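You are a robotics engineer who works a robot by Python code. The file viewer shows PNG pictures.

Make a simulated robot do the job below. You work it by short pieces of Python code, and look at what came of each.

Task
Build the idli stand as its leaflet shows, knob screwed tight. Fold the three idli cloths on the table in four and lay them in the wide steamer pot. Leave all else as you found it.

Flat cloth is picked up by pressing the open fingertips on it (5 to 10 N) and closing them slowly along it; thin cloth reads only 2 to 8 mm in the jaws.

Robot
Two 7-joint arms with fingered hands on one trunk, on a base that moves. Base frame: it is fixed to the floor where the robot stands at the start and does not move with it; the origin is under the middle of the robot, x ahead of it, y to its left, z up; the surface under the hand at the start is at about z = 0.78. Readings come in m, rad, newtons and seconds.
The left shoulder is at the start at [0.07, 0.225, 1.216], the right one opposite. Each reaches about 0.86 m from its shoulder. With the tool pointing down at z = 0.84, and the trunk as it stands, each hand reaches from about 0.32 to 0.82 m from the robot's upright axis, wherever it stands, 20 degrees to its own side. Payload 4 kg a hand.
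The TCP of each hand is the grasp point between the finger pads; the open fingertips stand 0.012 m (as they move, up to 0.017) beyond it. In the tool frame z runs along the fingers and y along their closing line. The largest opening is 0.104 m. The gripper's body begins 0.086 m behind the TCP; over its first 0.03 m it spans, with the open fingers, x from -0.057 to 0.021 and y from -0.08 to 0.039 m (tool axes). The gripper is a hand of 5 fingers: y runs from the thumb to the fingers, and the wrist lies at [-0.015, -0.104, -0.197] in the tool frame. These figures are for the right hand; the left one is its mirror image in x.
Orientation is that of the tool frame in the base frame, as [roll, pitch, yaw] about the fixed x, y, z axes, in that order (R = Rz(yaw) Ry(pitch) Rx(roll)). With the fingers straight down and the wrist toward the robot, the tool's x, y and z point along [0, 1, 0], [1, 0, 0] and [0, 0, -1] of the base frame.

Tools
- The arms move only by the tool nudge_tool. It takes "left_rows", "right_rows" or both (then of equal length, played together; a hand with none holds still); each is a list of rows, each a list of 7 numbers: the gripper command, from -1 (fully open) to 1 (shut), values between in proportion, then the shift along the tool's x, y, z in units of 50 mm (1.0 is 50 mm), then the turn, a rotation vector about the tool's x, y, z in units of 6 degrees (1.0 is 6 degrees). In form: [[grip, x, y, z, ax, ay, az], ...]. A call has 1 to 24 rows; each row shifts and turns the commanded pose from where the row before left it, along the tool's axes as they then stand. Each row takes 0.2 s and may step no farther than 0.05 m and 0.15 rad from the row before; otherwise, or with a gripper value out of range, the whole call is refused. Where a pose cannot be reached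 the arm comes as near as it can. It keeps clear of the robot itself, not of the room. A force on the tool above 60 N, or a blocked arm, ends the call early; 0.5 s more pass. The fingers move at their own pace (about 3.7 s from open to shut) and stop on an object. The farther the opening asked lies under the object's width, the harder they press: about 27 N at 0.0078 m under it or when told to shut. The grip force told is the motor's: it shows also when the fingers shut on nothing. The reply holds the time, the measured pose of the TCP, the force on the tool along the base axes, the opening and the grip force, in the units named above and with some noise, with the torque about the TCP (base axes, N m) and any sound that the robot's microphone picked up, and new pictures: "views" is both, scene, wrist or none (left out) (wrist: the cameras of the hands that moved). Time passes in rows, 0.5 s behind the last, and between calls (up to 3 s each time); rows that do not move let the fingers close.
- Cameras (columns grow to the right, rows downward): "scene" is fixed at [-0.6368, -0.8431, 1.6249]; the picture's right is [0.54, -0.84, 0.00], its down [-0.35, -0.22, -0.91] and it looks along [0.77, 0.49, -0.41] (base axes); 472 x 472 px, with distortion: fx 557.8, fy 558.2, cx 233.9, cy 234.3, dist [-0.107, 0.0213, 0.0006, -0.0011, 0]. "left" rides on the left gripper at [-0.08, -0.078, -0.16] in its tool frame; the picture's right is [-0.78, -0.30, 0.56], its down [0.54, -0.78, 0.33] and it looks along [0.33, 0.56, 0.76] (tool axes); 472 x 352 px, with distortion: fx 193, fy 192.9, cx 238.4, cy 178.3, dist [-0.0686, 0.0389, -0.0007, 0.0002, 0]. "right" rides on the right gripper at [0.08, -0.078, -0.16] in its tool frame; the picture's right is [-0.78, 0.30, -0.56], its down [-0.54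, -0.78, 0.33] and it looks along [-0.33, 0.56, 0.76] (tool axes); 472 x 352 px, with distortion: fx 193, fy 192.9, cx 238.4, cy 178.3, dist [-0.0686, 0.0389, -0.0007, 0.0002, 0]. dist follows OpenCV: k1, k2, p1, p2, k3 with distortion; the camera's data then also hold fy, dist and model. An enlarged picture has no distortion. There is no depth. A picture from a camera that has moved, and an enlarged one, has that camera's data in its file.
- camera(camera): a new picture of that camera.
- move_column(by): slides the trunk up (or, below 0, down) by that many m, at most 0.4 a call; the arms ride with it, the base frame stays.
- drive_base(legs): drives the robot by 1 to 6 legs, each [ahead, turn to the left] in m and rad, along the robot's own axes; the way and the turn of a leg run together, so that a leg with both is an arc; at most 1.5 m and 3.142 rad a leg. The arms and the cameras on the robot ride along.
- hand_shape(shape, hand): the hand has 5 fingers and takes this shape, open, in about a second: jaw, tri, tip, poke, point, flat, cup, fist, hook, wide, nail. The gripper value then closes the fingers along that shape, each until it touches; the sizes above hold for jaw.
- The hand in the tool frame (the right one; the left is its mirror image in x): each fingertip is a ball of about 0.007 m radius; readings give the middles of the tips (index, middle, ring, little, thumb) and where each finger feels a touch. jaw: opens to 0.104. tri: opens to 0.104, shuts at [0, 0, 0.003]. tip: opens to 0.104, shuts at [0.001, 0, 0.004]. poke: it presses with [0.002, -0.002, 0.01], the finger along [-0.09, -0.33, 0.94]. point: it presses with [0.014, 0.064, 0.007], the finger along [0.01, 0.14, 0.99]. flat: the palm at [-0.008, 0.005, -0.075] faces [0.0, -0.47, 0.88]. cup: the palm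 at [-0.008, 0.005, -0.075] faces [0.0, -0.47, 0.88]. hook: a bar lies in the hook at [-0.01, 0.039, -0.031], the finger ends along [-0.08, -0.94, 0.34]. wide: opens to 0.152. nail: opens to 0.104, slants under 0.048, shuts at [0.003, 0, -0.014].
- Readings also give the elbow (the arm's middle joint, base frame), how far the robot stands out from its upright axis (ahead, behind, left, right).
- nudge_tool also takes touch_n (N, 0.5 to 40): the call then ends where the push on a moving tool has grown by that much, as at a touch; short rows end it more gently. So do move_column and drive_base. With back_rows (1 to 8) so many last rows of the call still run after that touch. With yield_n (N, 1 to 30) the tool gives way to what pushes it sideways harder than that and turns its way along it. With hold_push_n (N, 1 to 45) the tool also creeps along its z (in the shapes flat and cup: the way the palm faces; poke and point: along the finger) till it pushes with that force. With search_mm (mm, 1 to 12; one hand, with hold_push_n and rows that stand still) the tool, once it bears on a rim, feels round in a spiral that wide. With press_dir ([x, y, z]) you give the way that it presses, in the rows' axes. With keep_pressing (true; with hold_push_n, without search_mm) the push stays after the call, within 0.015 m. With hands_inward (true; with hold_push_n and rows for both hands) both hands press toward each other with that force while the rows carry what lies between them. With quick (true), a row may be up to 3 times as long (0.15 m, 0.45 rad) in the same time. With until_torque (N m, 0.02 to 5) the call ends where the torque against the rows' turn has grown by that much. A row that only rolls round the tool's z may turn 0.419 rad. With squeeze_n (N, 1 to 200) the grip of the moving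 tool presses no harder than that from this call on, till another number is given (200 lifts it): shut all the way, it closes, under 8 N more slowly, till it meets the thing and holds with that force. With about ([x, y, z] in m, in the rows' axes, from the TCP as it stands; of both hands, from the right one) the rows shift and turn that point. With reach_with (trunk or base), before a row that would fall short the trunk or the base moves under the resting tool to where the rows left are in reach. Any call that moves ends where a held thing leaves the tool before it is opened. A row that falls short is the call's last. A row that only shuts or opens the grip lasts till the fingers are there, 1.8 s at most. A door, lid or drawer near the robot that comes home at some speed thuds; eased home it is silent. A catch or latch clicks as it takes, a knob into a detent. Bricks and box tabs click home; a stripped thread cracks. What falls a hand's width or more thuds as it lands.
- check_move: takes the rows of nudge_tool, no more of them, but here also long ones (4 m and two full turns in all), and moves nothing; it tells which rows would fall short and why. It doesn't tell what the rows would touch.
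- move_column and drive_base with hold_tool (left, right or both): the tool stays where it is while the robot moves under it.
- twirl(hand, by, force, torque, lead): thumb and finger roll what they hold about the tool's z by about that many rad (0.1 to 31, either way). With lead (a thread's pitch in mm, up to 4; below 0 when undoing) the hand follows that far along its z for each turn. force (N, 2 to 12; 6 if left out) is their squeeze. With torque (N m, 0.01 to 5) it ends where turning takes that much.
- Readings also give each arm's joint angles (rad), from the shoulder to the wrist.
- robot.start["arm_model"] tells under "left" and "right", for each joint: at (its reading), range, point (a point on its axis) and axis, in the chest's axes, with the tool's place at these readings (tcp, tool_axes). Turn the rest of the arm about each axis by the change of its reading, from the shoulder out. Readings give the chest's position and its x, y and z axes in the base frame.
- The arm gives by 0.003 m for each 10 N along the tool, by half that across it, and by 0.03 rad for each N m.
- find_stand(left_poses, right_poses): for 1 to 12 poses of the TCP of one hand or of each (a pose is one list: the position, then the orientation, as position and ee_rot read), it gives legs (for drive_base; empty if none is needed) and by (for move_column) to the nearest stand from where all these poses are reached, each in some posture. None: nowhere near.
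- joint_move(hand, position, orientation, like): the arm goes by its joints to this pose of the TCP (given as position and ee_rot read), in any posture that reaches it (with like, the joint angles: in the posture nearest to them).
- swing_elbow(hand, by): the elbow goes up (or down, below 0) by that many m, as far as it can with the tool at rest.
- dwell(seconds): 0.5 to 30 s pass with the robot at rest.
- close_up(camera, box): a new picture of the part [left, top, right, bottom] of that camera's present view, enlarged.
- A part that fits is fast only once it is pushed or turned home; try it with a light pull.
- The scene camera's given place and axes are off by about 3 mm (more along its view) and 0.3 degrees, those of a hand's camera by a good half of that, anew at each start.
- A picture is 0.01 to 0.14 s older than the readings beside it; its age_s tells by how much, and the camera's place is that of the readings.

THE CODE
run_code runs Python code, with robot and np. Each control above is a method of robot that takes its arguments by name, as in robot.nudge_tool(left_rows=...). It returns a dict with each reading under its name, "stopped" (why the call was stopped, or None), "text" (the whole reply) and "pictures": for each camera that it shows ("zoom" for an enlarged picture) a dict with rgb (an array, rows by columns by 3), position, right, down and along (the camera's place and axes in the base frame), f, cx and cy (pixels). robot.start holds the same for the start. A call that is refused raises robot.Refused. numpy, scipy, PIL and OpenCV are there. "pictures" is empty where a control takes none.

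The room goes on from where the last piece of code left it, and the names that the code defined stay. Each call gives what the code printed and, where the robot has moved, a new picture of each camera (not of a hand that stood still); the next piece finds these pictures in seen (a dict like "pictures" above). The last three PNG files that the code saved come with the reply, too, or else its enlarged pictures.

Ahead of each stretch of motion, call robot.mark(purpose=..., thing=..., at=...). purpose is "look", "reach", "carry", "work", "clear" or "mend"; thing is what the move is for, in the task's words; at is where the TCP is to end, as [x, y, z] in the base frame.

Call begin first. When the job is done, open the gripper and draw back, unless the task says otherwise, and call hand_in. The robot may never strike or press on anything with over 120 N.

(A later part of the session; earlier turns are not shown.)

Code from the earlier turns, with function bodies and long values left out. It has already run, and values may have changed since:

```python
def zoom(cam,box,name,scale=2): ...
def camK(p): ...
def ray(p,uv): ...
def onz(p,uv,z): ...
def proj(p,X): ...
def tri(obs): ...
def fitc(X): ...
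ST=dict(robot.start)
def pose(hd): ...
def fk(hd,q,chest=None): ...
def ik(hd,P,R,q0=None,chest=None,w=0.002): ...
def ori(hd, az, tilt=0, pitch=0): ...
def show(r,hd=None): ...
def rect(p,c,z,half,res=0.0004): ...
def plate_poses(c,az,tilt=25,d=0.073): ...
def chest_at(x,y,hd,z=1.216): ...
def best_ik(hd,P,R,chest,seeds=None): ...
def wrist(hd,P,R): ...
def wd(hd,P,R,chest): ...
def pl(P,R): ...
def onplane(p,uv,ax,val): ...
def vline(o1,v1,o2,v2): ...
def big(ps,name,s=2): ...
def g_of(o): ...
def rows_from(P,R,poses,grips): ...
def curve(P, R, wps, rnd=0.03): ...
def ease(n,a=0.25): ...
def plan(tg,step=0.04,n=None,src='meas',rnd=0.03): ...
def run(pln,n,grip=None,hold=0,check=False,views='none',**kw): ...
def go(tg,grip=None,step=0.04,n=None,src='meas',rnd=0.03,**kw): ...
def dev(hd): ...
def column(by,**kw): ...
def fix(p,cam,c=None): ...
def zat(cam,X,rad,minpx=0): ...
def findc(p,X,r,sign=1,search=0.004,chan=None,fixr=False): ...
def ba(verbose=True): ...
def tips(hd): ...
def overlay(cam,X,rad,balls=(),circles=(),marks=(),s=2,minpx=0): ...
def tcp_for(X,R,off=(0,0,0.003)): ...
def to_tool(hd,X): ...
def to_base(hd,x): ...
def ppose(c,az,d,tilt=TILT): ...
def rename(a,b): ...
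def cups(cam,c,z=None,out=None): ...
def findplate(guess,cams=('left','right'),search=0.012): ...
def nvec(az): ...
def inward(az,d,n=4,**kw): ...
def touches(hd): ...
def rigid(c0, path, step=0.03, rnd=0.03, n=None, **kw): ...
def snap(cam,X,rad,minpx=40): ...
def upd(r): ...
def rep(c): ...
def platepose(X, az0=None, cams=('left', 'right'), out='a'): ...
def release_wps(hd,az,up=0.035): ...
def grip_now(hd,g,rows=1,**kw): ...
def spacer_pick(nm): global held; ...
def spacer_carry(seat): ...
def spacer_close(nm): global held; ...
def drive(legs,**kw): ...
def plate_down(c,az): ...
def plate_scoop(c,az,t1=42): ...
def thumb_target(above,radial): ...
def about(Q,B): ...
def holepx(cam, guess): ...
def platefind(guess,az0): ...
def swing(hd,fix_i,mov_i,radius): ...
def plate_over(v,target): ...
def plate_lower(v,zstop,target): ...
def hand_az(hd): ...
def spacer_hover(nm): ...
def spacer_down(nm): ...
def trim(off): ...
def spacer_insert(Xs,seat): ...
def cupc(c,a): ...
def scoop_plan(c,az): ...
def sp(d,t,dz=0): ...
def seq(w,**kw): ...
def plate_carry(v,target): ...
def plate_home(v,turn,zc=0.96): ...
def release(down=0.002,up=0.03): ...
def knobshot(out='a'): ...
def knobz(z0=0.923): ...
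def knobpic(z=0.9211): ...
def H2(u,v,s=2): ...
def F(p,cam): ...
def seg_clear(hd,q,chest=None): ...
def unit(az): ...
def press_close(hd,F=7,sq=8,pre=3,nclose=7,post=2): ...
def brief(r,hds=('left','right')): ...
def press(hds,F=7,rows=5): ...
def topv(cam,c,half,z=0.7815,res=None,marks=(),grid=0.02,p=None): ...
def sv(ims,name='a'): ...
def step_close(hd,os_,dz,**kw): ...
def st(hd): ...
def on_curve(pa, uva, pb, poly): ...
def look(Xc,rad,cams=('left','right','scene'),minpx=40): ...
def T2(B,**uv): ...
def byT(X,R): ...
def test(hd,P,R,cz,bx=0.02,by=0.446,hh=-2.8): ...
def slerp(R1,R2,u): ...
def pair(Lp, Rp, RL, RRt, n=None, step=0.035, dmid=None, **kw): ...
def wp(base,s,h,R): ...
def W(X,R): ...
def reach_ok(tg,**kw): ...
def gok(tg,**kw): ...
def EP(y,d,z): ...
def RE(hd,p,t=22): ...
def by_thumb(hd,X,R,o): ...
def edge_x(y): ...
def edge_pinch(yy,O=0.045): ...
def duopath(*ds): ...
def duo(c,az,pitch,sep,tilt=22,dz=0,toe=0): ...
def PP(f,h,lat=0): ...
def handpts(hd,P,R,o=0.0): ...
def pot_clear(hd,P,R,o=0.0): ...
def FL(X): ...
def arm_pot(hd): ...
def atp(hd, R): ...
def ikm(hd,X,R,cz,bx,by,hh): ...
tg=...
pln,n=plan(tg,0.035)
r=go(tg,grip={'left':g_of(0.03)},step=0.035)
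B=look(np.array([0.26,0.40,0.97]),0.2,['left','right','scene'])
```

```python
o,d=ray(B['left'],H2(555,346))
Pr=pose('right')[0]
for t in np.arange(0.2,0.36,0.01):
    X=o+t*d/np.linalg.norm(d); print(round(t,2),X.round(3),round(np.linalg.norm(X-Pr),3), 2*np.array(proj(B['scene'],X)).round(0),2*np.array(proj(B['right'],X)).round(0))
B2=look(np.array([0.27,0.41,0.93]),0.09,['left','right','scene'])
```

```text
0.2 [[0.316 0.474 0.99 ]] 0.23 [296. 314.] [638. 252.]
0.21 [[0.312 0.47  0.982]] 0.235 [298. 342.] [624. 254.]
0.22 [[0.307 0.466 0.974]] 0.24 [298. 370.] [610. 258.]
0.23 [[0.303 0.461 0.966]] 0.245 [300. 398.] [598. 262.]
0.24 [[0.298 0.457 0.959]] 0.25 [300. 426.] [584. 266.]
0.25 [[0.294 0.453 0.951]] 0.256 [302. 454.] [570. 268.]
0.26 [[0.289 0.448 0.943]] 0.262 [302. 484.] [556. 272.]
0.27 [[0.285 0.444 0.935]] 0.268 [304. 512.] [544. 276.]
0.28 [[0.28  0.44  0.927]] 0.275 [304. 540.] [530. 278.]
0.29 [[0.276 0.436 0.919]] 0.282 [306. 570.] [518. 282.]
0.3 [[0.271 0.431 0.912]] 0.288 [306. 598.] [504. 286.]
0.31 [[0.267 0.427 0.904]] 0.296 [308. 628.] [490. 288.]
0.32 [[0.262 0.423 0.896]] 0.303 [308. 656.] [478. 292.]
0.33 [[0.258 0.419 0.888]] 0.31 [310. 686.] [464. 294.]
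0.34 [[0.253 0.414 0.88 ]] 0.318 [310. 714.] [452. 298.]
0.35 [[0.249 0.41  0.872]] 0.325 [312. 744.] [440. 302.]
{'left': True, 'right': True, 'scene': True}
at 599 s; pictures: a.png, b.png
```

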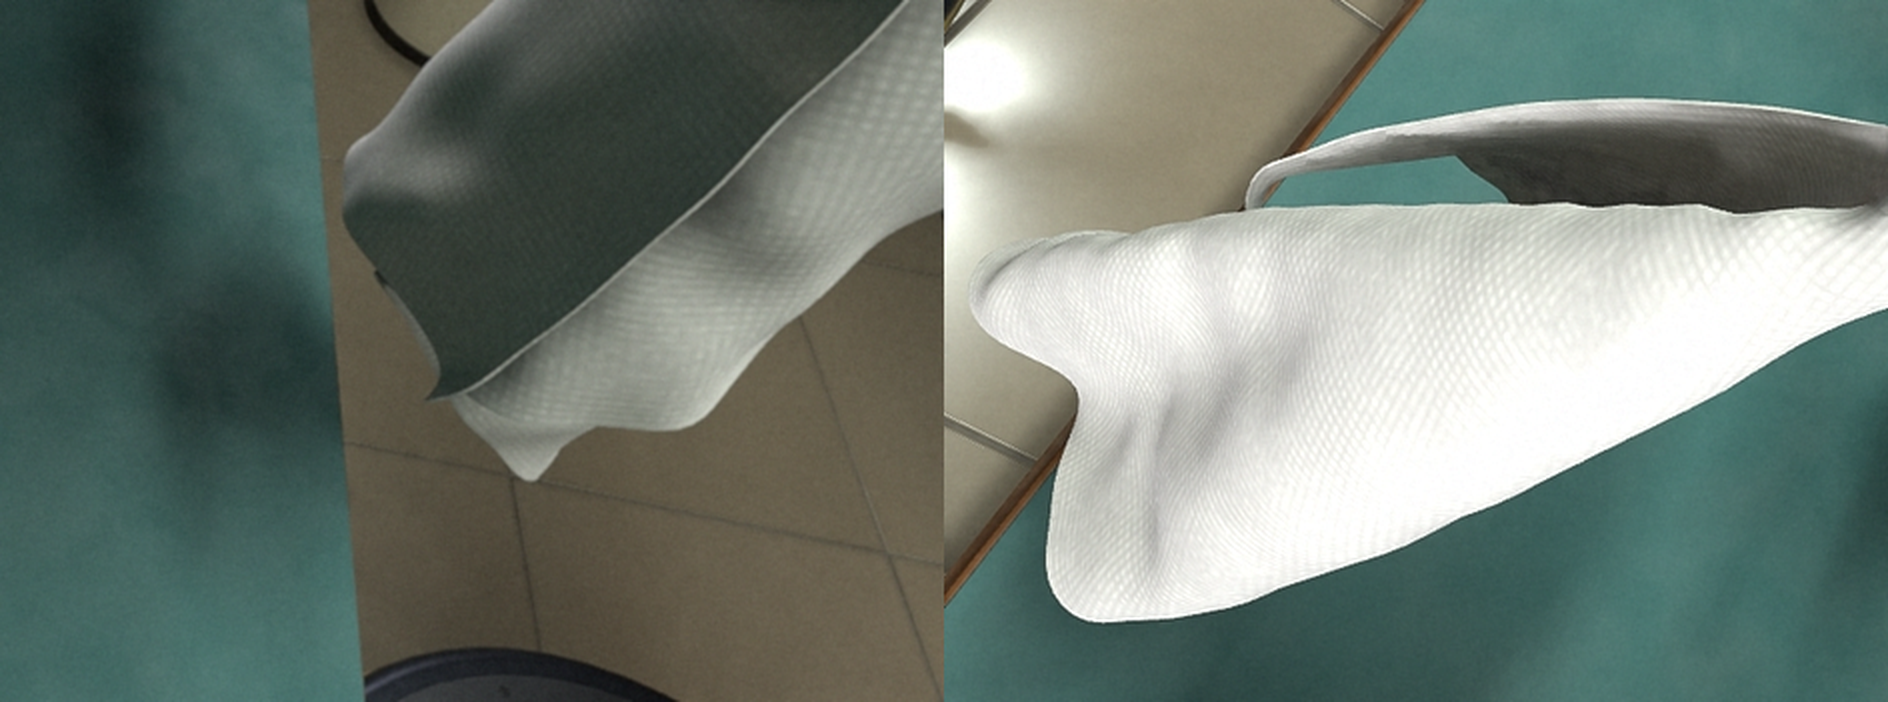

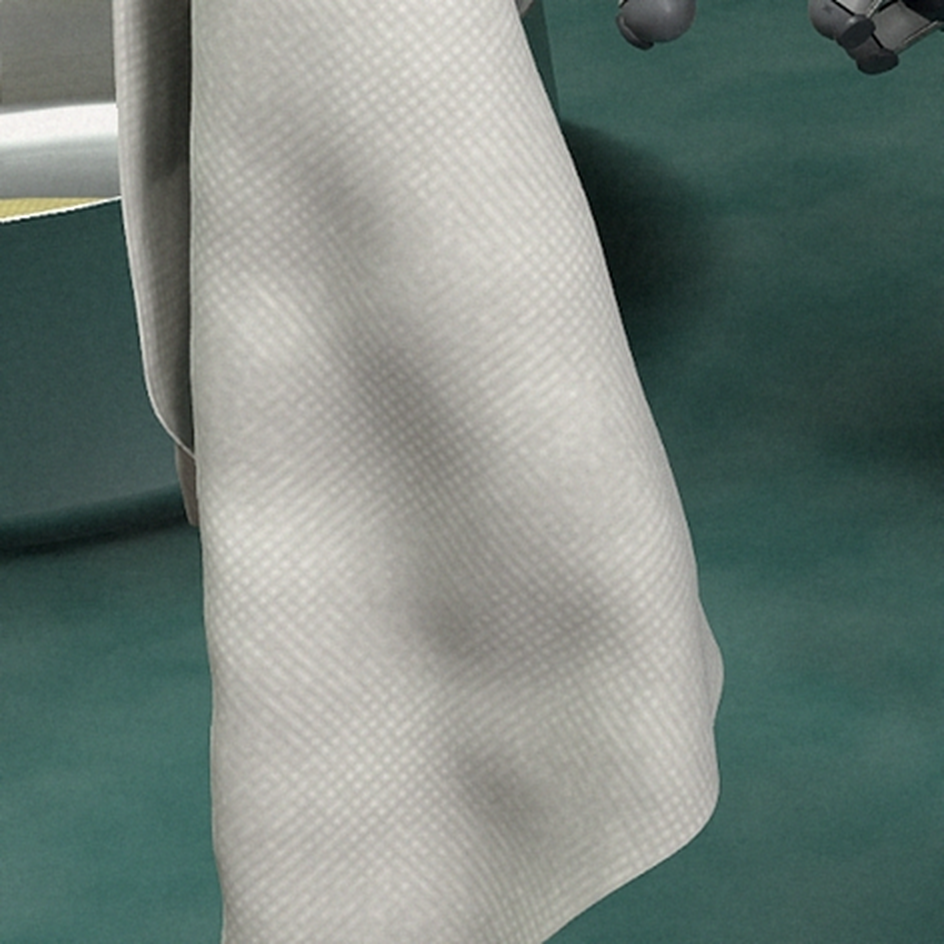

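```python
def epi(Bx,ca,uv,ts):
    o,d=ray(Bx[ca],H2(*uv)); d=d[0]
    for t in ts:
        X=o+t*d; print('  t',round(t,3),X.round(3),'L %.3f'%np.linalg.norm(X-pose('right')[0]),{c:(2*np.array(proj(Bx[c],X))).round(0).tolist() for c in Bx if c!=ca and Bx[c] is not None})
print(T2(B2,right=(305,210),scene=(195,458)))
print('right (305,210)'); epi(B2,'right',(305,210),np.arange(0.42,0.5,0.015))
print('right (510,155)'); epi(B2,'right',(510,155),np.arange(0.42,0.52,0.015))
print('left (428,400)'); epi(B2,'left',(428,400),np.arange(0.26,0.32,0.015))
print('left (530,480)'); epi(B2,'left',(530,480),np.arange(0.28,0.46,0.03))
B3=look(np.array([0.25,0.40,1.15]),0.07,['right','scene'])
```

```text
(array([0.2011, 0.4015, 0.9622]), [[-0.5, -1.1], [1.6, -0.3]])
right (305,210)
  t 0.42 [0.206 0.408 0.932] L 0.269 {'left': [731.0, 309.0], 'scene': [224.0, 581.0]}
  t 0.435 [0.208 0.411 0.917] L 0.283 {'left': [684.0, 347.0], 'scene': [235.0, 639.0]}
  t 0.45 [0.211 0.414 0.903] L 0.298 {'left': [640.0, 383.0], 'scene': [246.0, 696.0]}
  t 0.465 [0.213 0.417 0.888] L 0.312 {'left': [599.0, 416.0], 'scene': [257.0, 753.0]}
  t 0.48 [0.215 0.42  0.874] L 0.326 {'left': [561.0, 447.0], 'scene': [268.0, 809.0]}
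  t 0.495 [0.217 0.423 0.859] L 0.341 {'left': [525.0, 476.0], 'scene': [278.0, 864.0]}
right (510,155)
  t 0.42 [0.238 0.44  0.946] L 0.255 {'left': [680.0, 392.0], 'scene': [237.0, 417.0]}
  t 0.435 [0.241 0.445 0.932] L 0.269 {'left': [626.0, 435.0], 'scene': [248.0, 469.0]}
  t 0.45 [0.244 0.449 0.918] L 0.284 {'left': [577.0, 475.0], 'scene': [259.0, 520.0]}
  t 0.465 [0.248 0.453 0.904] L 0.298 {'left': [531.0, 512.0], 'scene': [270.0, 571.0]}
  t 0.48 [0.251 0.457 0.89 ] L 0.313 {'left': [488.0, 547.0], 'scene': [281.0, 621.0]}
  t 0.495 [0.254 0.461 0.876] L 0.327 {'left': [447.0, 580.0], 'scene': [292.0, 670.0]}
  t 0.51 [0.257 0.466 0.862] L 0.342 {'left': [410.0, 610.0], 'scene': [302.0, 719.0]}
left (428,400)
  t 0.26 [0.289 0.449 0.943] L 0.262 {'right': [679.0, 223.0], 'scene': [420.0, 332.0]}
  t 0.275 [0.282 0.443 0.931] L 0.272 {'right': [630.0, 235.0], 'scene': [423.0, 403.0]}
  t 0.29 [0.275 0.436 0.919] L 0.282 {'right': [581.0, 247.0], 'scene': [425.0, 474.0]}
  t 0.305 [0.269 0.43  0.907] L 0.292 {'right': [533.0, 259.0], 'scene': [427.0, 546.0]}
left (530,480)
  t 0.28 [0.263 0.457 0.929] L 0.274 {'right': [595.0, 158.0], 'scene': [300.0, 428.0]}
  t 0.31 [0.247 0.446 0.906] L 0.295 {'right': [497.0, 174.0], 'scene': [290.0, 572.0]}
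  t 0.34 [0.232 0.435 0.883] L 0.317 {'right': [400.0, 190.0], 'scene': [281.0, 717.0]}
  t 0.37 [0.216 0.424 0.859] L 0.341 {'right': [304.0, 205.0], 'scene': [272.0, 864.0]}
  t 0.4 [0.201 0.413 0.836] L 0.365 {'right': [210.0, 220.0], 'scene': [262.0, 1011.0]}
  t 0.43 [0.186 0.402 0.813] L 0.390 {'right': [117.0, 235.0], 'scene': [253.0, 1161.0]}
{'right': True, 'scene': True}
at 599 s; pictures: a.png, b.png
```

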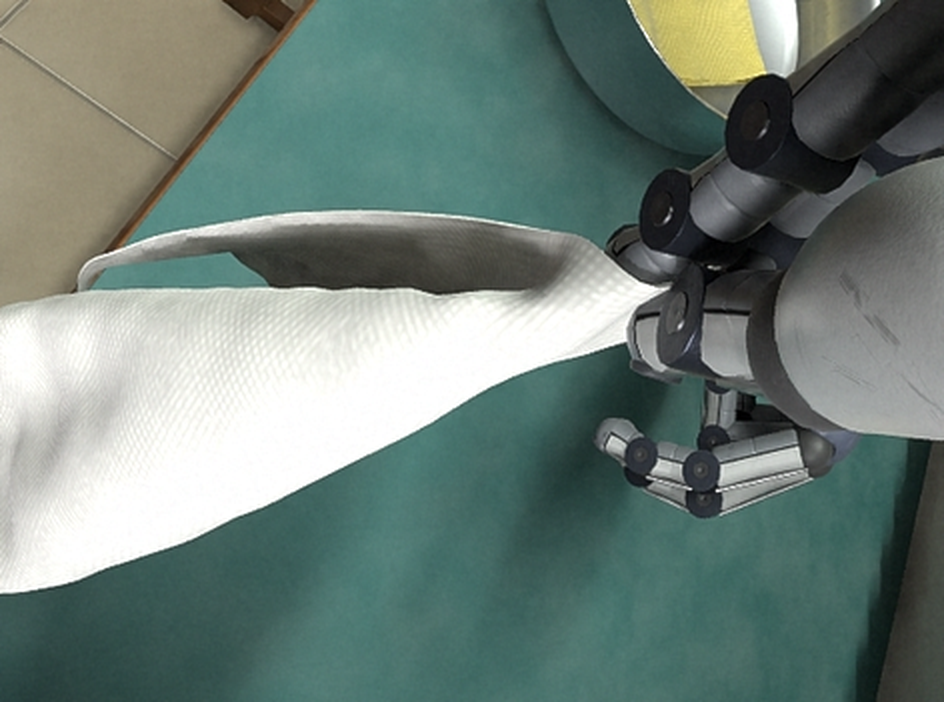

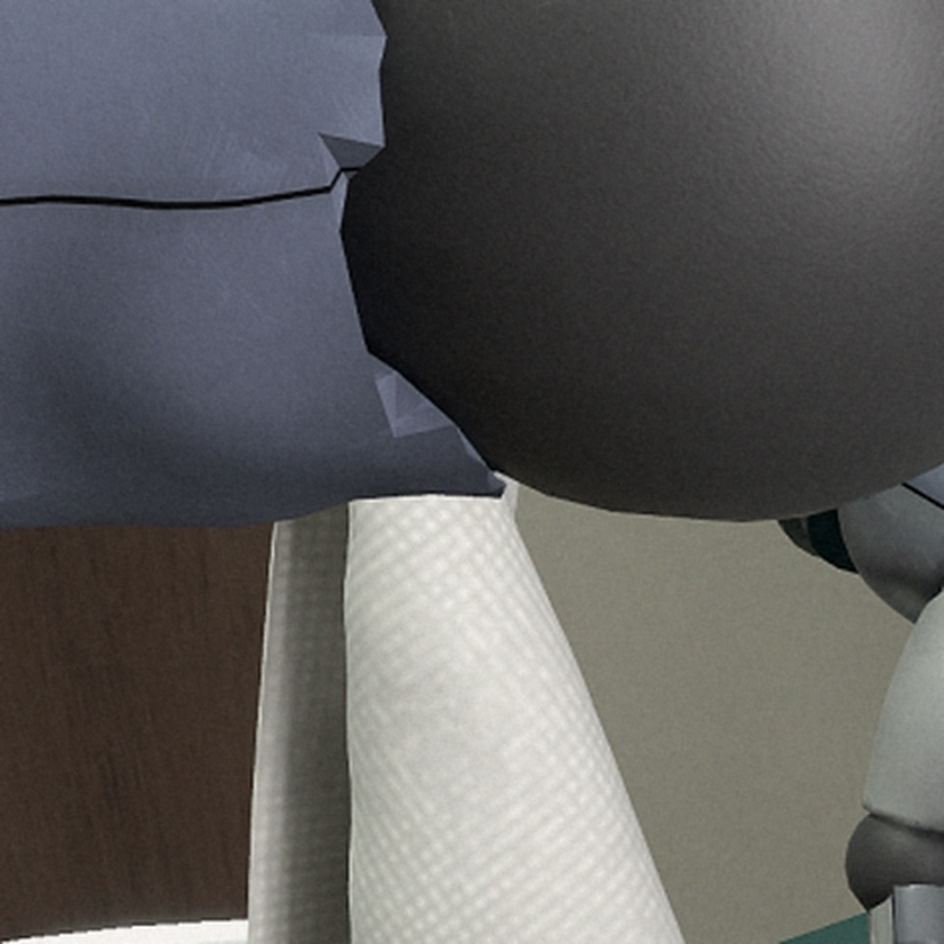

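```python
robot.mark(purpose='reach',thing='white idli cloth (second corner)',at=[0.282,0.44,0.94])
RL=ori('left',-15,55)
r=gok({'left':[W([0.365,0.50,0.968],ori('left',-42,47)),W([0.305,0.505,0.962],RL)]},grip={'left':g_of(0.024)},step=0.035); brief(r,('left',)); print(arm_pot('left'))
B4=look(np.array([0.27,0.43,0.93]),0.08,['left','right'])
```

```text
left [0.3056 0.5078 0.9648] F [-0.5, -1.0, -1.8] open 0.0231 ff 0.0 el [0.035, 0.923, 1.051] None
t 601.3 stop None clear 0.394 {}
0.165
{'left': True, 'right': True}
at 601 s; pictures: scene, left, a.png
```

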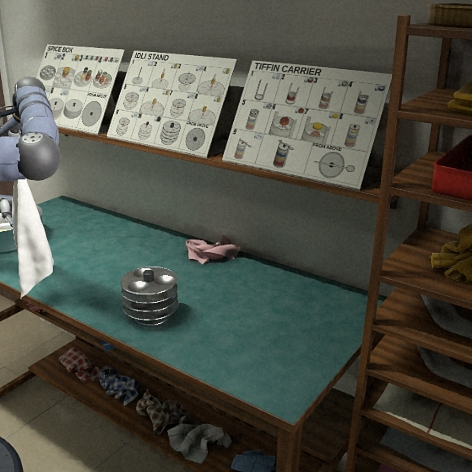

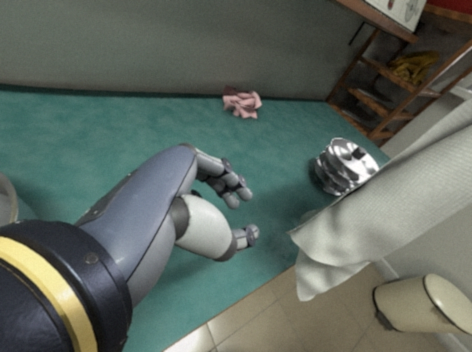

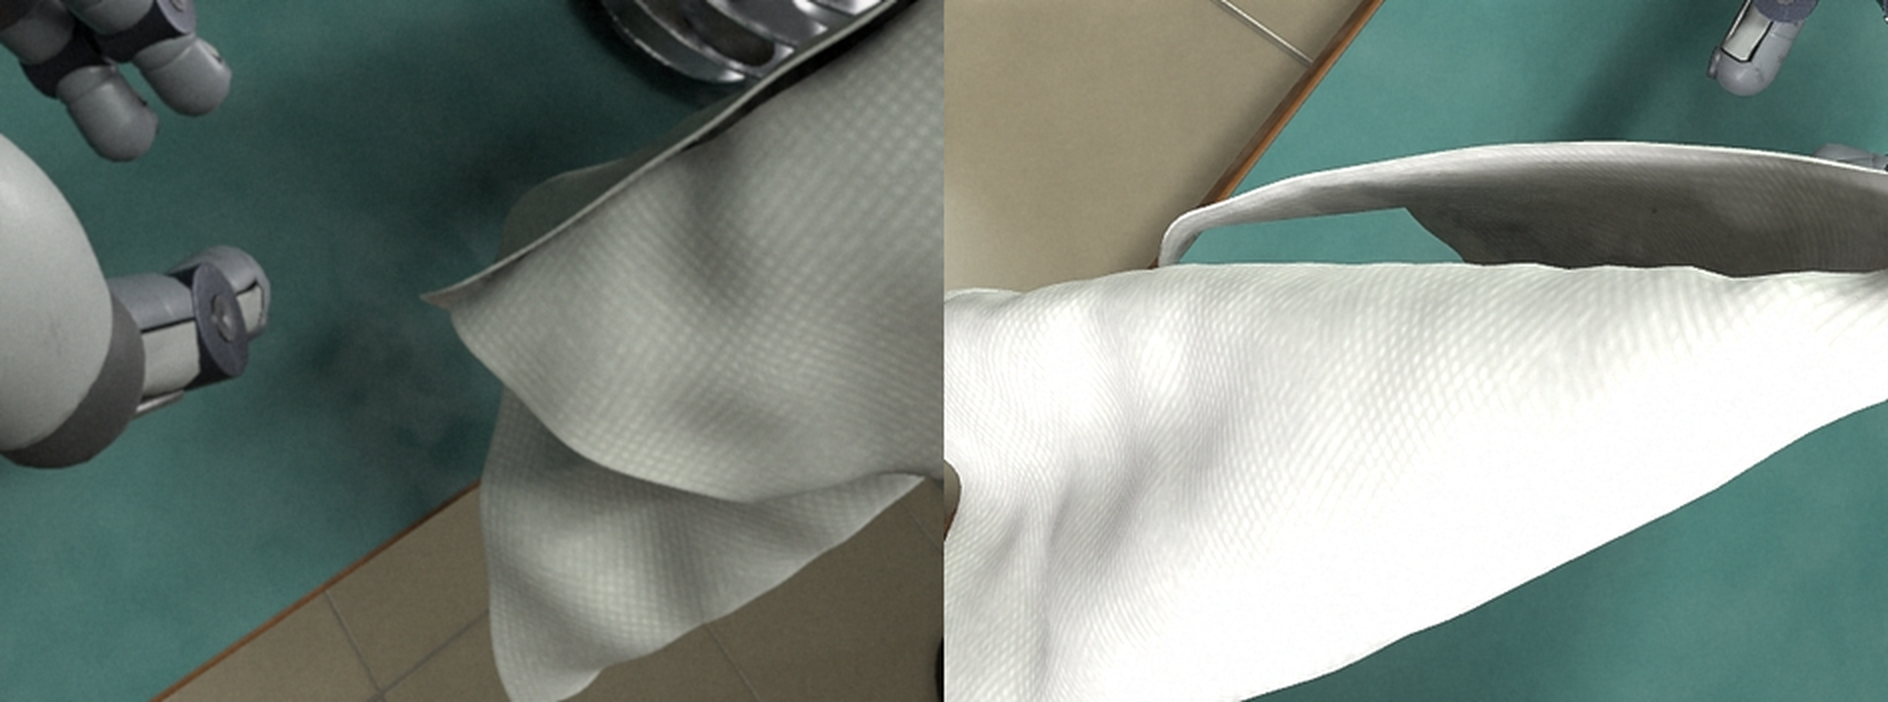

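```python
def TT(pa,ua,pb,ub):
    X,res=tri([(pa,H2(*ua)),(pb,H2(*ub))]); return X.round(4),res
print('corner',TT(B2['left'],(428,400),B4['left'],(418,298)))
e4=[H2(*p) for p in [(418,298),(470,280),(520,254),(580,215),(650,166),(710,128),(770,78),(830,38),(885,2)]]
for uv in [(470,389),(520,354),(580,303),(650,245),(720,185),(790,115),(860,52)]:
    print('edge',uv,on_curve(B2['left'],H2(*uv),B4['left'],e4))
b4=[H2(*p) for p in [(452,315),(465,345),(500,378),(560,440),(610,468),(690,493),(760,501),(840,486),(890,473),(925,477)]]
for uv in [(475,408),(500,418),(540,424),(590,428),(650,430),(700,420)]:
    print('bottom W2',uv,on_curve(B2['left'],H2(*uv),B4['left'],b4))
print(T2(B4,left=(760,501),right=(462,208)),T2(B4,left=(925,477),right=(218,262)))
B5=look(np.array([0.275,0.44,0.935]),0.03,['left'])
```

```text
corner (array([0.2744, 0.4358, 0.9167]), [[-0.7, 1.2], [1.4, -0.4]])
edge (470, 389) (array([0.2717, 0.4381, 0.93  ]), np.float64(0.2))
edge (520, 354) (array([0.2689, 0.4367, 0.9455]), np.float64(0.5))
edge (580, 303) (array([0.2673, 0.4348, 0.9646]), np.float64(0.4))
edge (650, 245) (array([0.2664, 0.4338, 0.985 ]), np.float64(0.3))
edge (720, 185) (array([0.2652, 0.4322, 1.0022]), np.float64(0.3))
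edge (790, 115) (array([0.2655, 0.4306, 1.0194]), np.float64(0.6))
edge (860, 52) (array([0.2646, 0.4291, 1.033 ]), np.float64(0.2))
bottom W2 (475, 408) (array([0.2674, 0.439 , 0.9235]), np.float64(3.1))
bottom W2 (500, 418) (array([0.2668, 0.4443, 0.9307]), np.float64(1.6))
bottom W2 (540, 424) (array([0.2574, 0.4436, 0.9295]), np.float64(0.2))
bottom W2 (590, 428) (array([0.2491, 0.4445, 0.933 ]), np.float64(0.1))
bottom W2 (650, 430) (array([0.2374, 0.4438, 0.9349]), np.float64(0.0))
bottom W2 (700, 420) (array([0.2286, 0.4415, 0.9383]), np.float64(0.2))
(array([0.223 , 0.4389, 0.9676]), [[-14.0, -33.7], [-17.6, -20.0]]) (array([0.1987, 0.4038, 0.9668]), [[-2.8, -5.1], [-3.3, -3.5]])
{'left': True}
at 601 s; pictures: a.png
```

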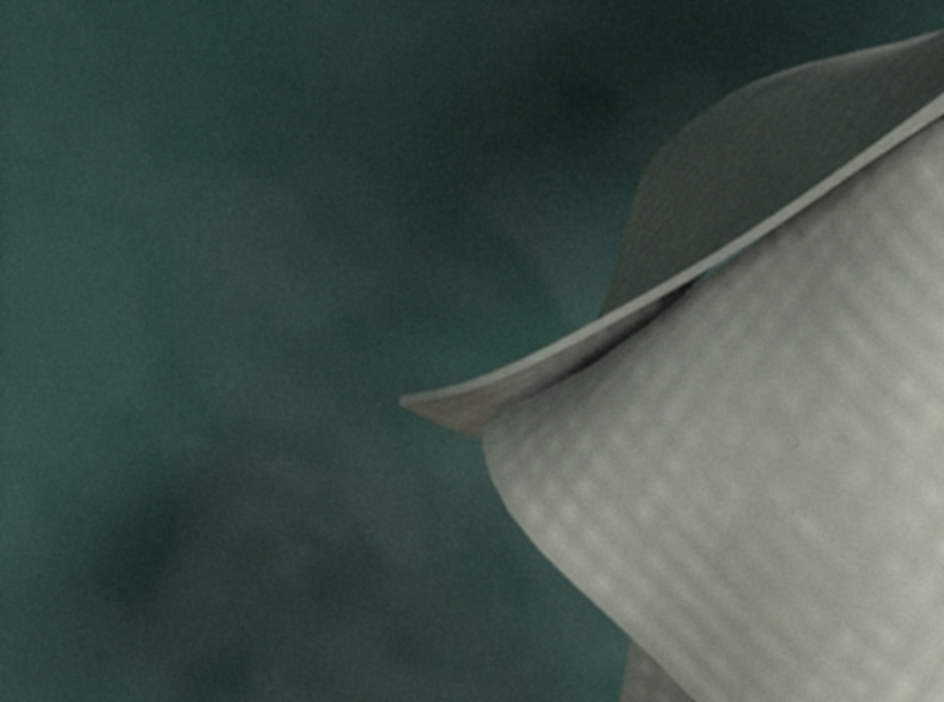

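```python
Rr=ori('right',90,-10)
tg={'right':[W([0.32,0.39,1.19],Rr),W([0.345,0.392,1.15],Rr),W([0.425,0.41,1.112],Rr)],
    'left':[W([0.375,0.50,0.957],RL),W([0.40,0.502,0.917],RL),W([0.475,0.52,0.882],RL)]}
pln,n=plan(tg,0.025)
q=np.array(ST['left_joint angles'])
for P,R in pln['left'][2][::3]+pln['left'][2][-1:]:
    q,e1,e2=ik('left',P,R,q); pts=fk('left',q)[2]; print(P.round(3),pts[3].round(2),pts[5].round(2),pot_clear('left',P,R,0.024))
robot.mark(purpose='mend',thing='white idli cloth (open its folds on the table)',at=[0.425,0.41,1.115])
r=gok(tg,step=0.025); brief(r); print(arm_pot('left'))
B=look(np.array([0.43,0.44,0.85]),0.1,['left','right','scene'])
```

```text
[0.313 0.507 0.964] [0.04 0.92 1.05] [0.26 0.7  1.07] (np.float64(0.1416), 15)
[0.37  0.503 0.956] [0.08 0.9  1.05] [0.31 0.69 1.06] (np.float64(0.1269), 14)
[0.417 0.508 0.911] [0.1  0.87 1.04] [0.36 0.7  1.01] (np.float64(0.0829), 14)
[0.469 0.521 0.887] [0.13 0.83 1.04] [0.41 0.71 0.99] (np.float64(0.0579), 14)
[0.476 0.522 0.884] [0.14 0.83 1.04] [0.42 0.71 0.98] (np.float64(0.0554), 14)
left [0.4758 0.5218 0.8835] F [-1.3, -2.2, 0.3] open 0.0231 ff 0.1 el [0.142, 0.838, 1.046] None
right [0.4244 0.4106 1.1157] F [-0.5, -1.6, -0.4] open 0.0 ff 10.4 el [0.127, 0.17, 1.279] None
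t 604.0 stop None clear 0.336 {}
0.059
{'left': True, 'right': True, 'scene': True}
at 607 s; pictures: scene, right, left, a.png, b.png
```

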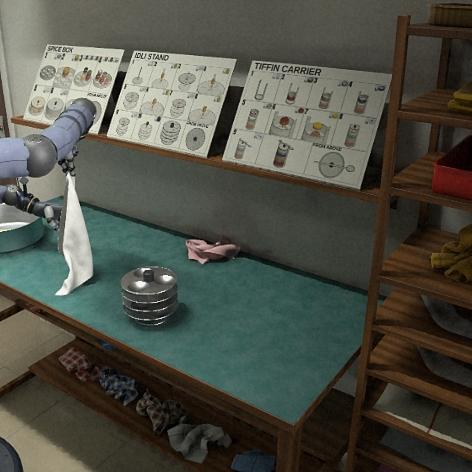

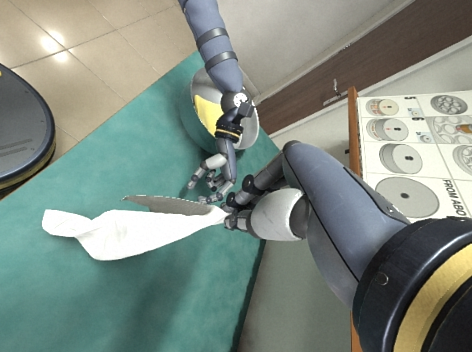

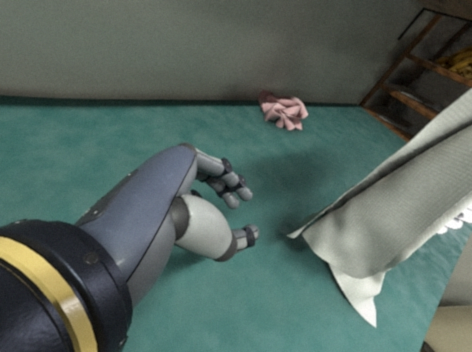

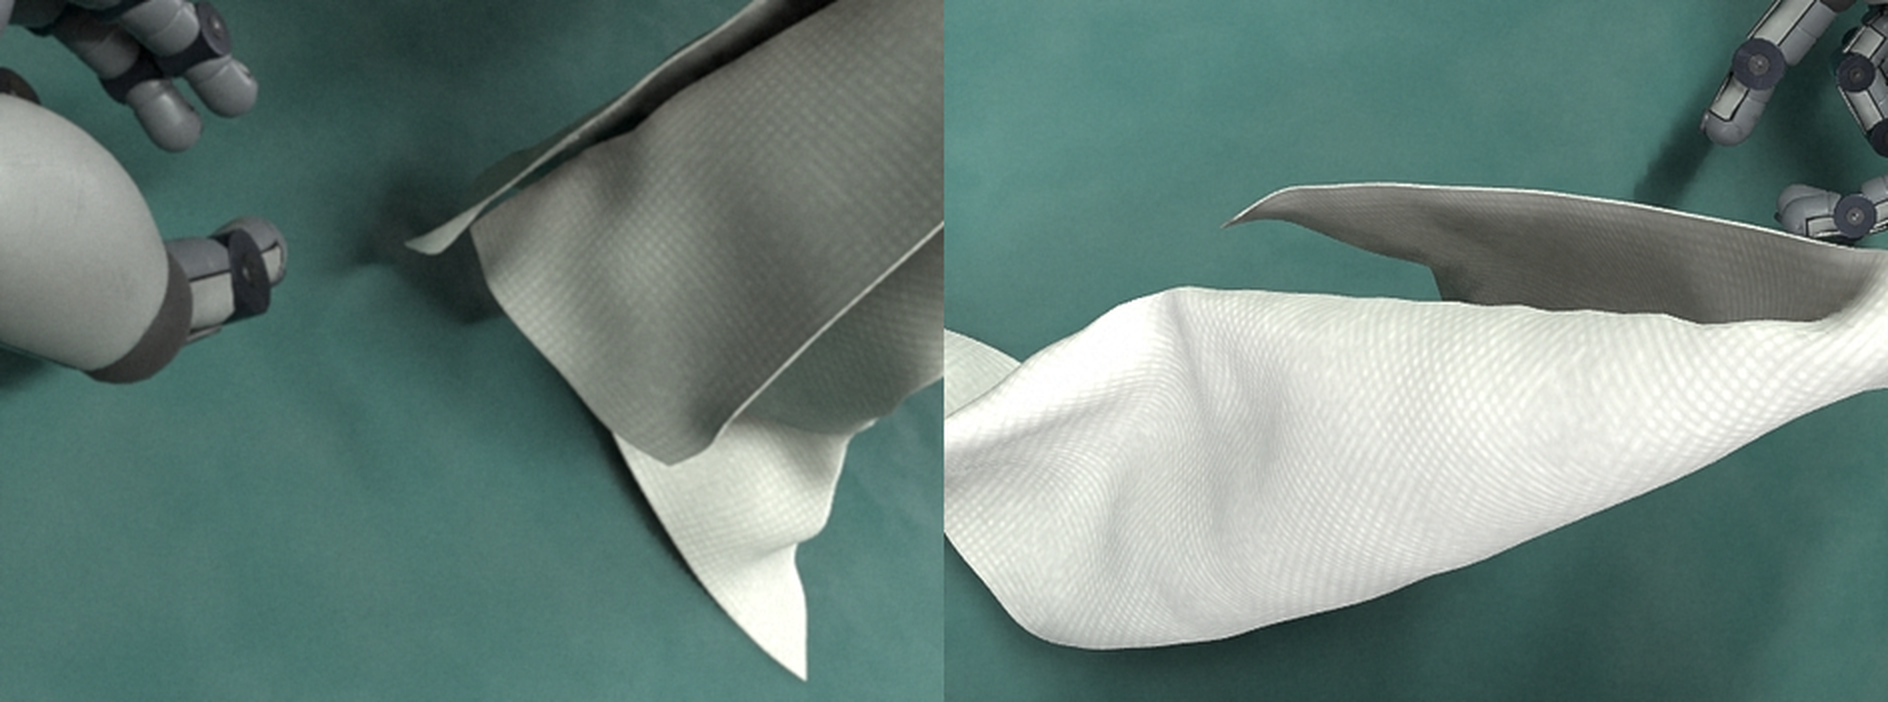

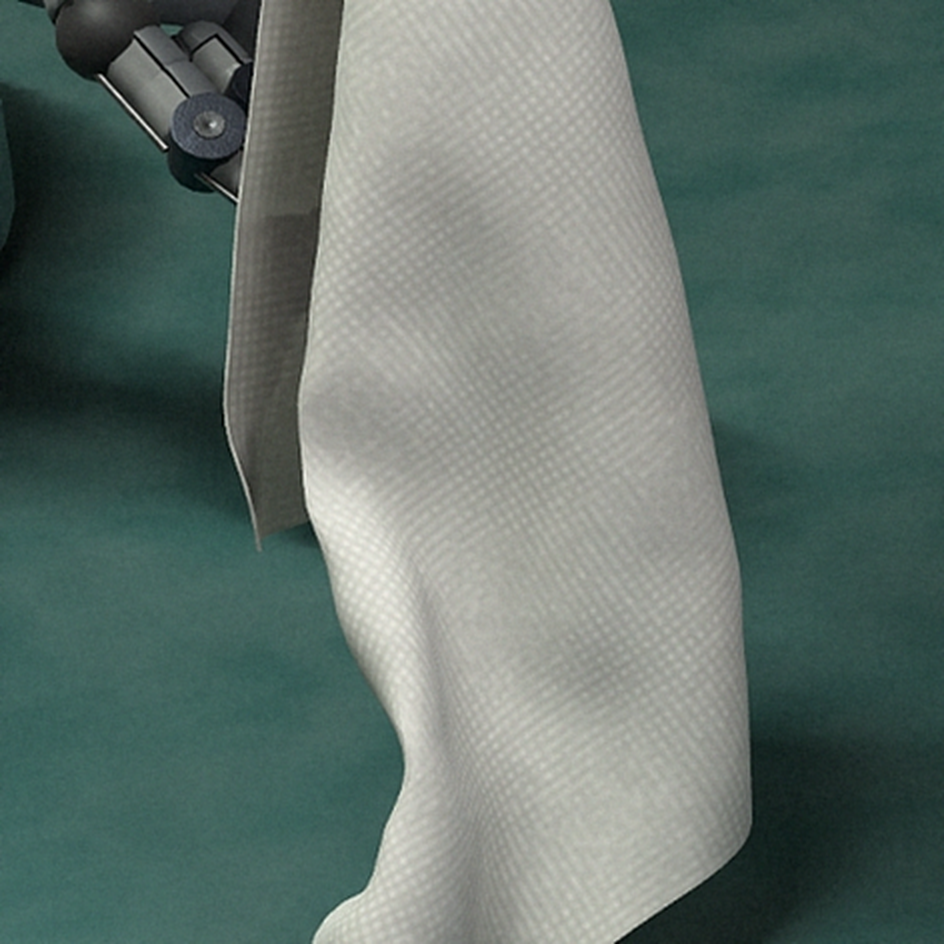

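```python
C,res=T2(B,left=(670,464),right=(278,228),scene=(259,550)); print(C,res)
eR=[H2(*p) for p in [(278,228),(310,205),(345,187),(430,184),(520,187),(620,194),(760,218),(900,247)]]
for uv in [(715,441),(760,395),(820,337),(880,281),(940,226)]:
    print('edge',uv,on_curve(B['left'],H2(*uv),B['right'],eR))
bR=[H2(*p) for p in [(278,228),(315,217),(355,224),(400,245),(450,260),(487,266),(497,298)]]
for uv in [(640,450),(612,430),(570,385),(530,338),(495,295)]:
    print('bottom',uv,on_curve(B['left'],H2(*uv),B['right'],bR))
print('main body silhouette',T2(B,right=(236,288),scene=(305,500)))
for az,t,p in [(-80,-45,0),(-75,-55,0),(-70,-45,0),(-80,-35,0),(-80,-45,15)]:
    R=ori('left',az,t,p); P=tcp_for(C+[0.014,0.003,0.016],R); ch=chest_at(-0.162,0.542,-19.8,1.313); q,e,m=best_ik('left',P,R,ch); print(az,t,p,round(e,4),round(m,2),q.round(2),fk('left',q,ch)[2][3].round(2))
print(ST['left_joint angles'])
```

```text
[0.3621 0.4313 0.8559] [[9.2, 0.6], [11.7, -1.4], [-0.4, 10.8]]
edge (715, 441) (array([0.369 , 0.4437, 0.8794]), np.float64(0.0))
edge (760, 395) (array([0.3745, 0.444 , 0.8984]), np.float64(0.2))
edge (820, 337) (array([0.3801, 0.4431, 0.9192]), np.float64(0.2))
edge (880, 281) (array([0.3846, 0.4419, 0.9368]), np.float64(0.1))
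edge (940, 226) (array([0.3884, 0.4408, 0.9524]), np.float64(0.1))
bottom (640, 450) (array([0.371 , 0.4383, 0.8524]), np.float64(0.2))
bottom (612, 430) (array([0.378 , 0.44  , 0.8504]), np.float64(0.4))
bottom (570, 385) (array([0.3921, 0.4421, 0.8503]), np.float64(0.4))
bottom (530, 338) (array([0.4071, 0.4462, 0.8534]), np.float64(0.1))
bottom (495, 295) (array([0.4207, 0.4412, 0.8475]), np.float64(5.5))
main body silhouette (array([0.3559, 0.4053, 0.8821]), [[-0.0, -0.1], [0.1, -0.0]])
-80 -45 0 0.0 0.75 [ 0.37  0.45 -0.99  1.76 -0.16 -0.88 -0.1 ] [0.14 0.81 1.03]
-75 -55 0 0.0 0.77 [ 0.31  0.37 -1.    1.71 -0.51 -0.93  0.01] [0.11 0.79 1.02]
-70 -45 0 0.0 0.77 [ 0.37  0.37 -0.99  1.73 -0.3  -1.04  0.04] [0.13 0.79 1.02]
-80 -35 0 0.0 0.76 [ 0.47  0.5  -1.    1.76  0.12 -0.9  -0.12] [0.16 0.82 1.05]
-80 -45 15 0.0 0.76 [ 0.28  0.52 -0.96  1.75 -0.42 -0.6   0.24] [0.12 0.84 1.03]
[0.349, 0.517, -0.361, 1.211, 1.571, -0.688, -0.009]
at 607 s; pictures: none, as the robot has not moved
```

```python
print(T2(B,right=(278,228),scene=(259,550)))
RL=ori('left',-90,-45,12)
robot.mark(purpose='reach',thing='white idli cloth (second corner)',at=[0.378,0.44,0.868])
r=gok({'left':[W([0.40,0.53,0.905],ori('left',-55,8,5)),W([0.335,0.495,0.905],ori('left',-80,-30,10)),W([0.335,0.447,0.893],RL)]},grip={'left':g_of(0.022)},step=0.035); brief(r); print(arm_pot('left'))
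B=look(np.array([0.365,0.437,0.87]),0.055,['left','right','scene'])
```

```text
(array([0.3576, 0.4254, 0.8643]), [[0.4, 1.3], [-1.7, 0.1]])
left [0.3335 0.4476 0.8947] F [1.4, 1.8, -2.3] open 0.0224 ff 0.0 el [0.086, 0.868, 1.032] None
right [0.424  0.4101 1.1153] F [0.2, -1.8, -0.5] open 0.0 ff 10.0 el [0.126, 0.17, 1.278] None
t 613.9 stop None clear 0.336 {}
0.184
{'left': True, 'right': True, 'scene': True}
at 614 s; pictures: scene, left, a.png, b.png
```

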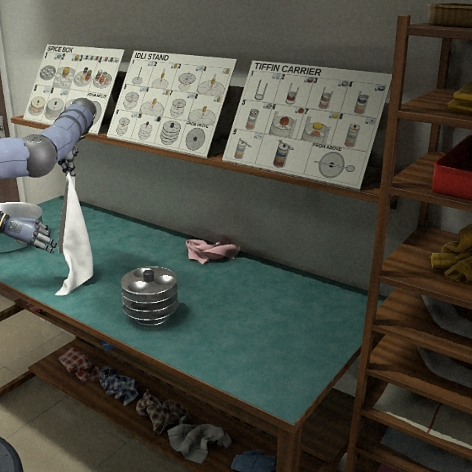

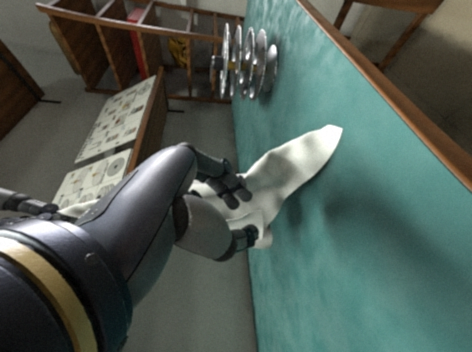

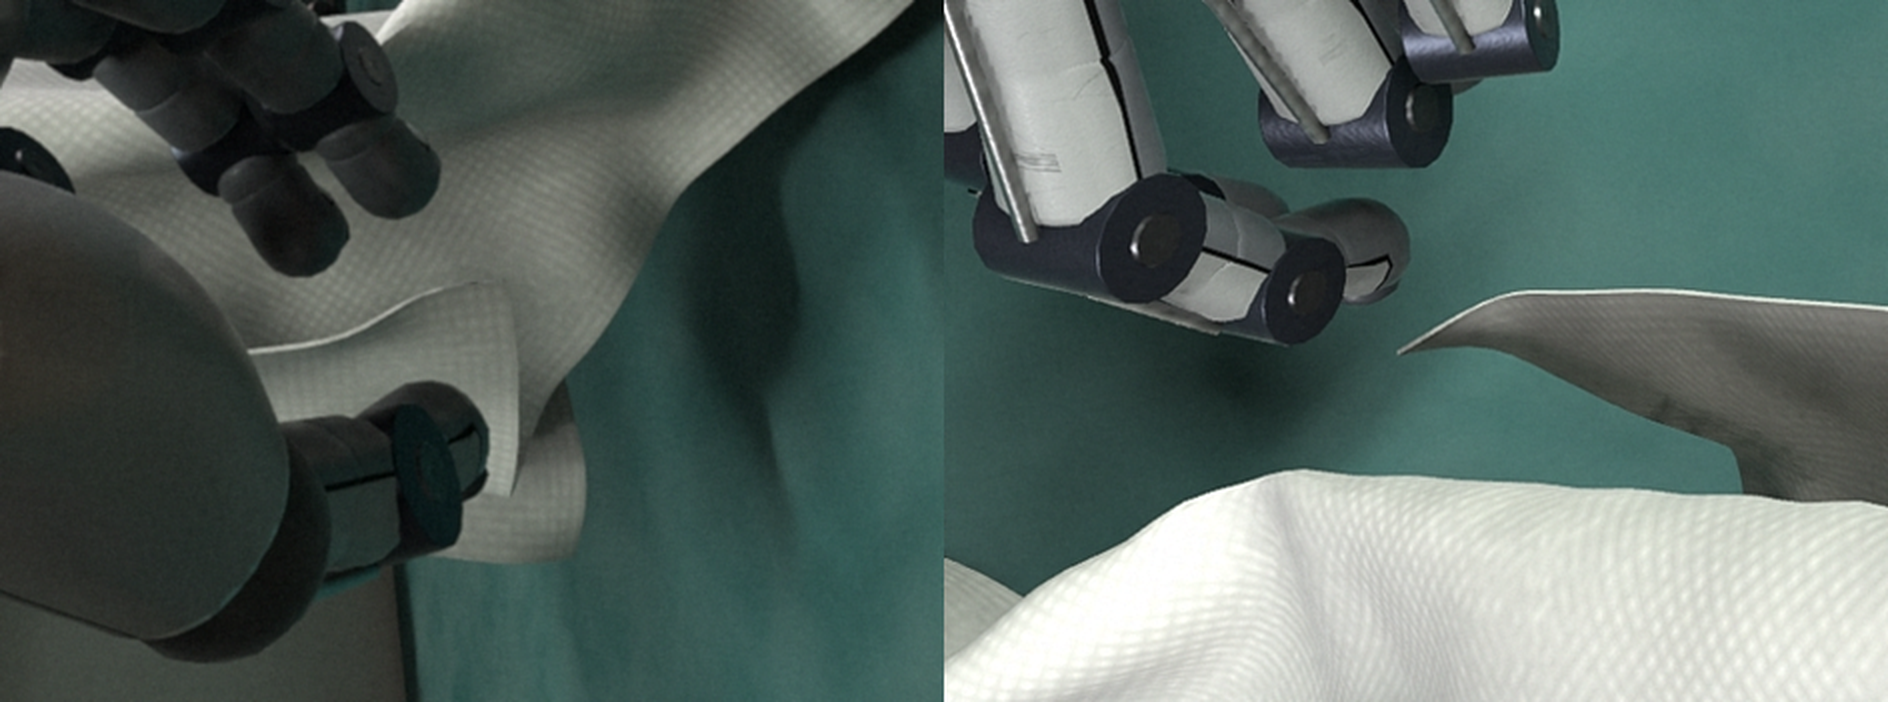

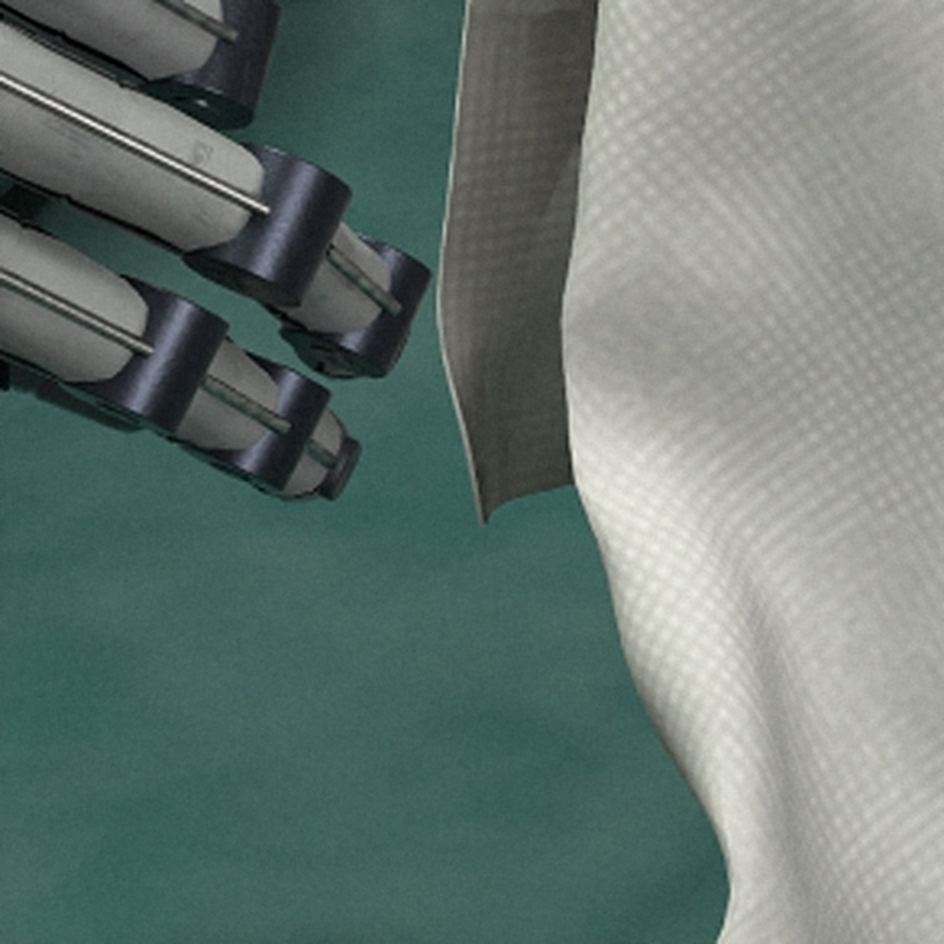

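```python
C,res=T2(B,left=(508,286),right=(453,353),scene=(483,524)); print(C,res)
eR=[H2(*p) for p in [(453,353),(490,327),(530,304),(570,292),(650,290),(750,292),(850,299),(940,308)]]
for uv in [(480,283),(440,290),(400,305),(360,330),(320,343),(260,351)]:
    print('edge',uv,on_curve(B['left'],H2(*uv),B['right'],eR))
bR=[H2(*p) for p in [(453,353),(500,346),(550,350),(600,370),(660,398),(720,424),(785,445)]]
for uv in [(513,310),(517,350),(519,400),(517,450),(511,493)]:
    print('bottom',uv,on_curve(B['left'],H2(*uv),B['right'],bR))
print(tips('left'))
P,R=pose('left')
for XP in ([0.376,0.4405,0.872],):
    print(tips('left')+tcp_for(XP,R)-P)
```

```text
[0.3601 0.431  0.865 ] [[-0.5, -0.9], [1.7, 0.3], [-1.2, 1.1]]
edge (480, 283) (array([0.3596, 0.431 , 0.8697]), np.float64(0.4))
edge (440, 290) (array([0.3598, 0.4321, 0.8765]), np.float64(0.2))
edge (400, 305) (array([0.3606, 0.4343, 0.8832]), np.float64(0.2))
edge (360, 330) (array([0.3625, 0.4376, 0.8897]), np.float64(0.3))
edge (320, 343) (array([0.3644, 0.4388, 0.8959]), np.float64(0.6))
edge (260, 351) (array([0.3668, 0.4389, 0.9052]), np.float64(0.3))
bottom (513, 310) (array([0.3631, 0.4341, 0.8637]), np.float64(0.1))
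bottom (517, 350) (array([0.3695, 0.4382, 0.8621]), np.float64(0.2))
bottom (519, 400) (array([0.3824, 0.4414, 0.8589]), np.float64(0.2))
bottom (517, 450) (array([0.3987, 0.4439, 0.8554]), np.float64(0.2))
bottom (511, 493) (array([0.4119, 0.4469, 0.8536]), np.float64(0.1))
[[0.3307 0.4277 0.89  ]
 [0.3421 0.431  0.9025]
 [0.3121 0.4664 0.9501]
 [0.3153 0.4701 0.9612]
 [0.3358 0.4663 0.8884]]
[[0.3711 0.421  0.8694]
 [0.3825 0.4243 0.8819]
 [0.3525 0.4597 0.9295]
 [0.3557 0.4634 0.9406]
 [0.3761 0.4596 0.8678]]
at 614 s; pictures: none, as the robot has not moved
```

```python
XP=np.array([0.378,0.4385,0.879])
r=go({'left':[W([0.350,0.4395,0.888],RL),W(XP,RL)]},step=0.015,rnd=0.01); brief(r,('left',))
B=look(np.array([0.372,0.437,0.875]),0.05,['left','right','scene'])
```

```text
left [0.3764 0.4388 0.8816] F [-2.2, -0.1, -2.2] open 0.0224 ff 0.0 el [0.115, 0.851, 1.037] None
t 615.3 stop None clear 0.336 {}
{'left': True, 'right': True, 'scene': True}
at 616 s; pictures: scene, left, a.png, b.png
```

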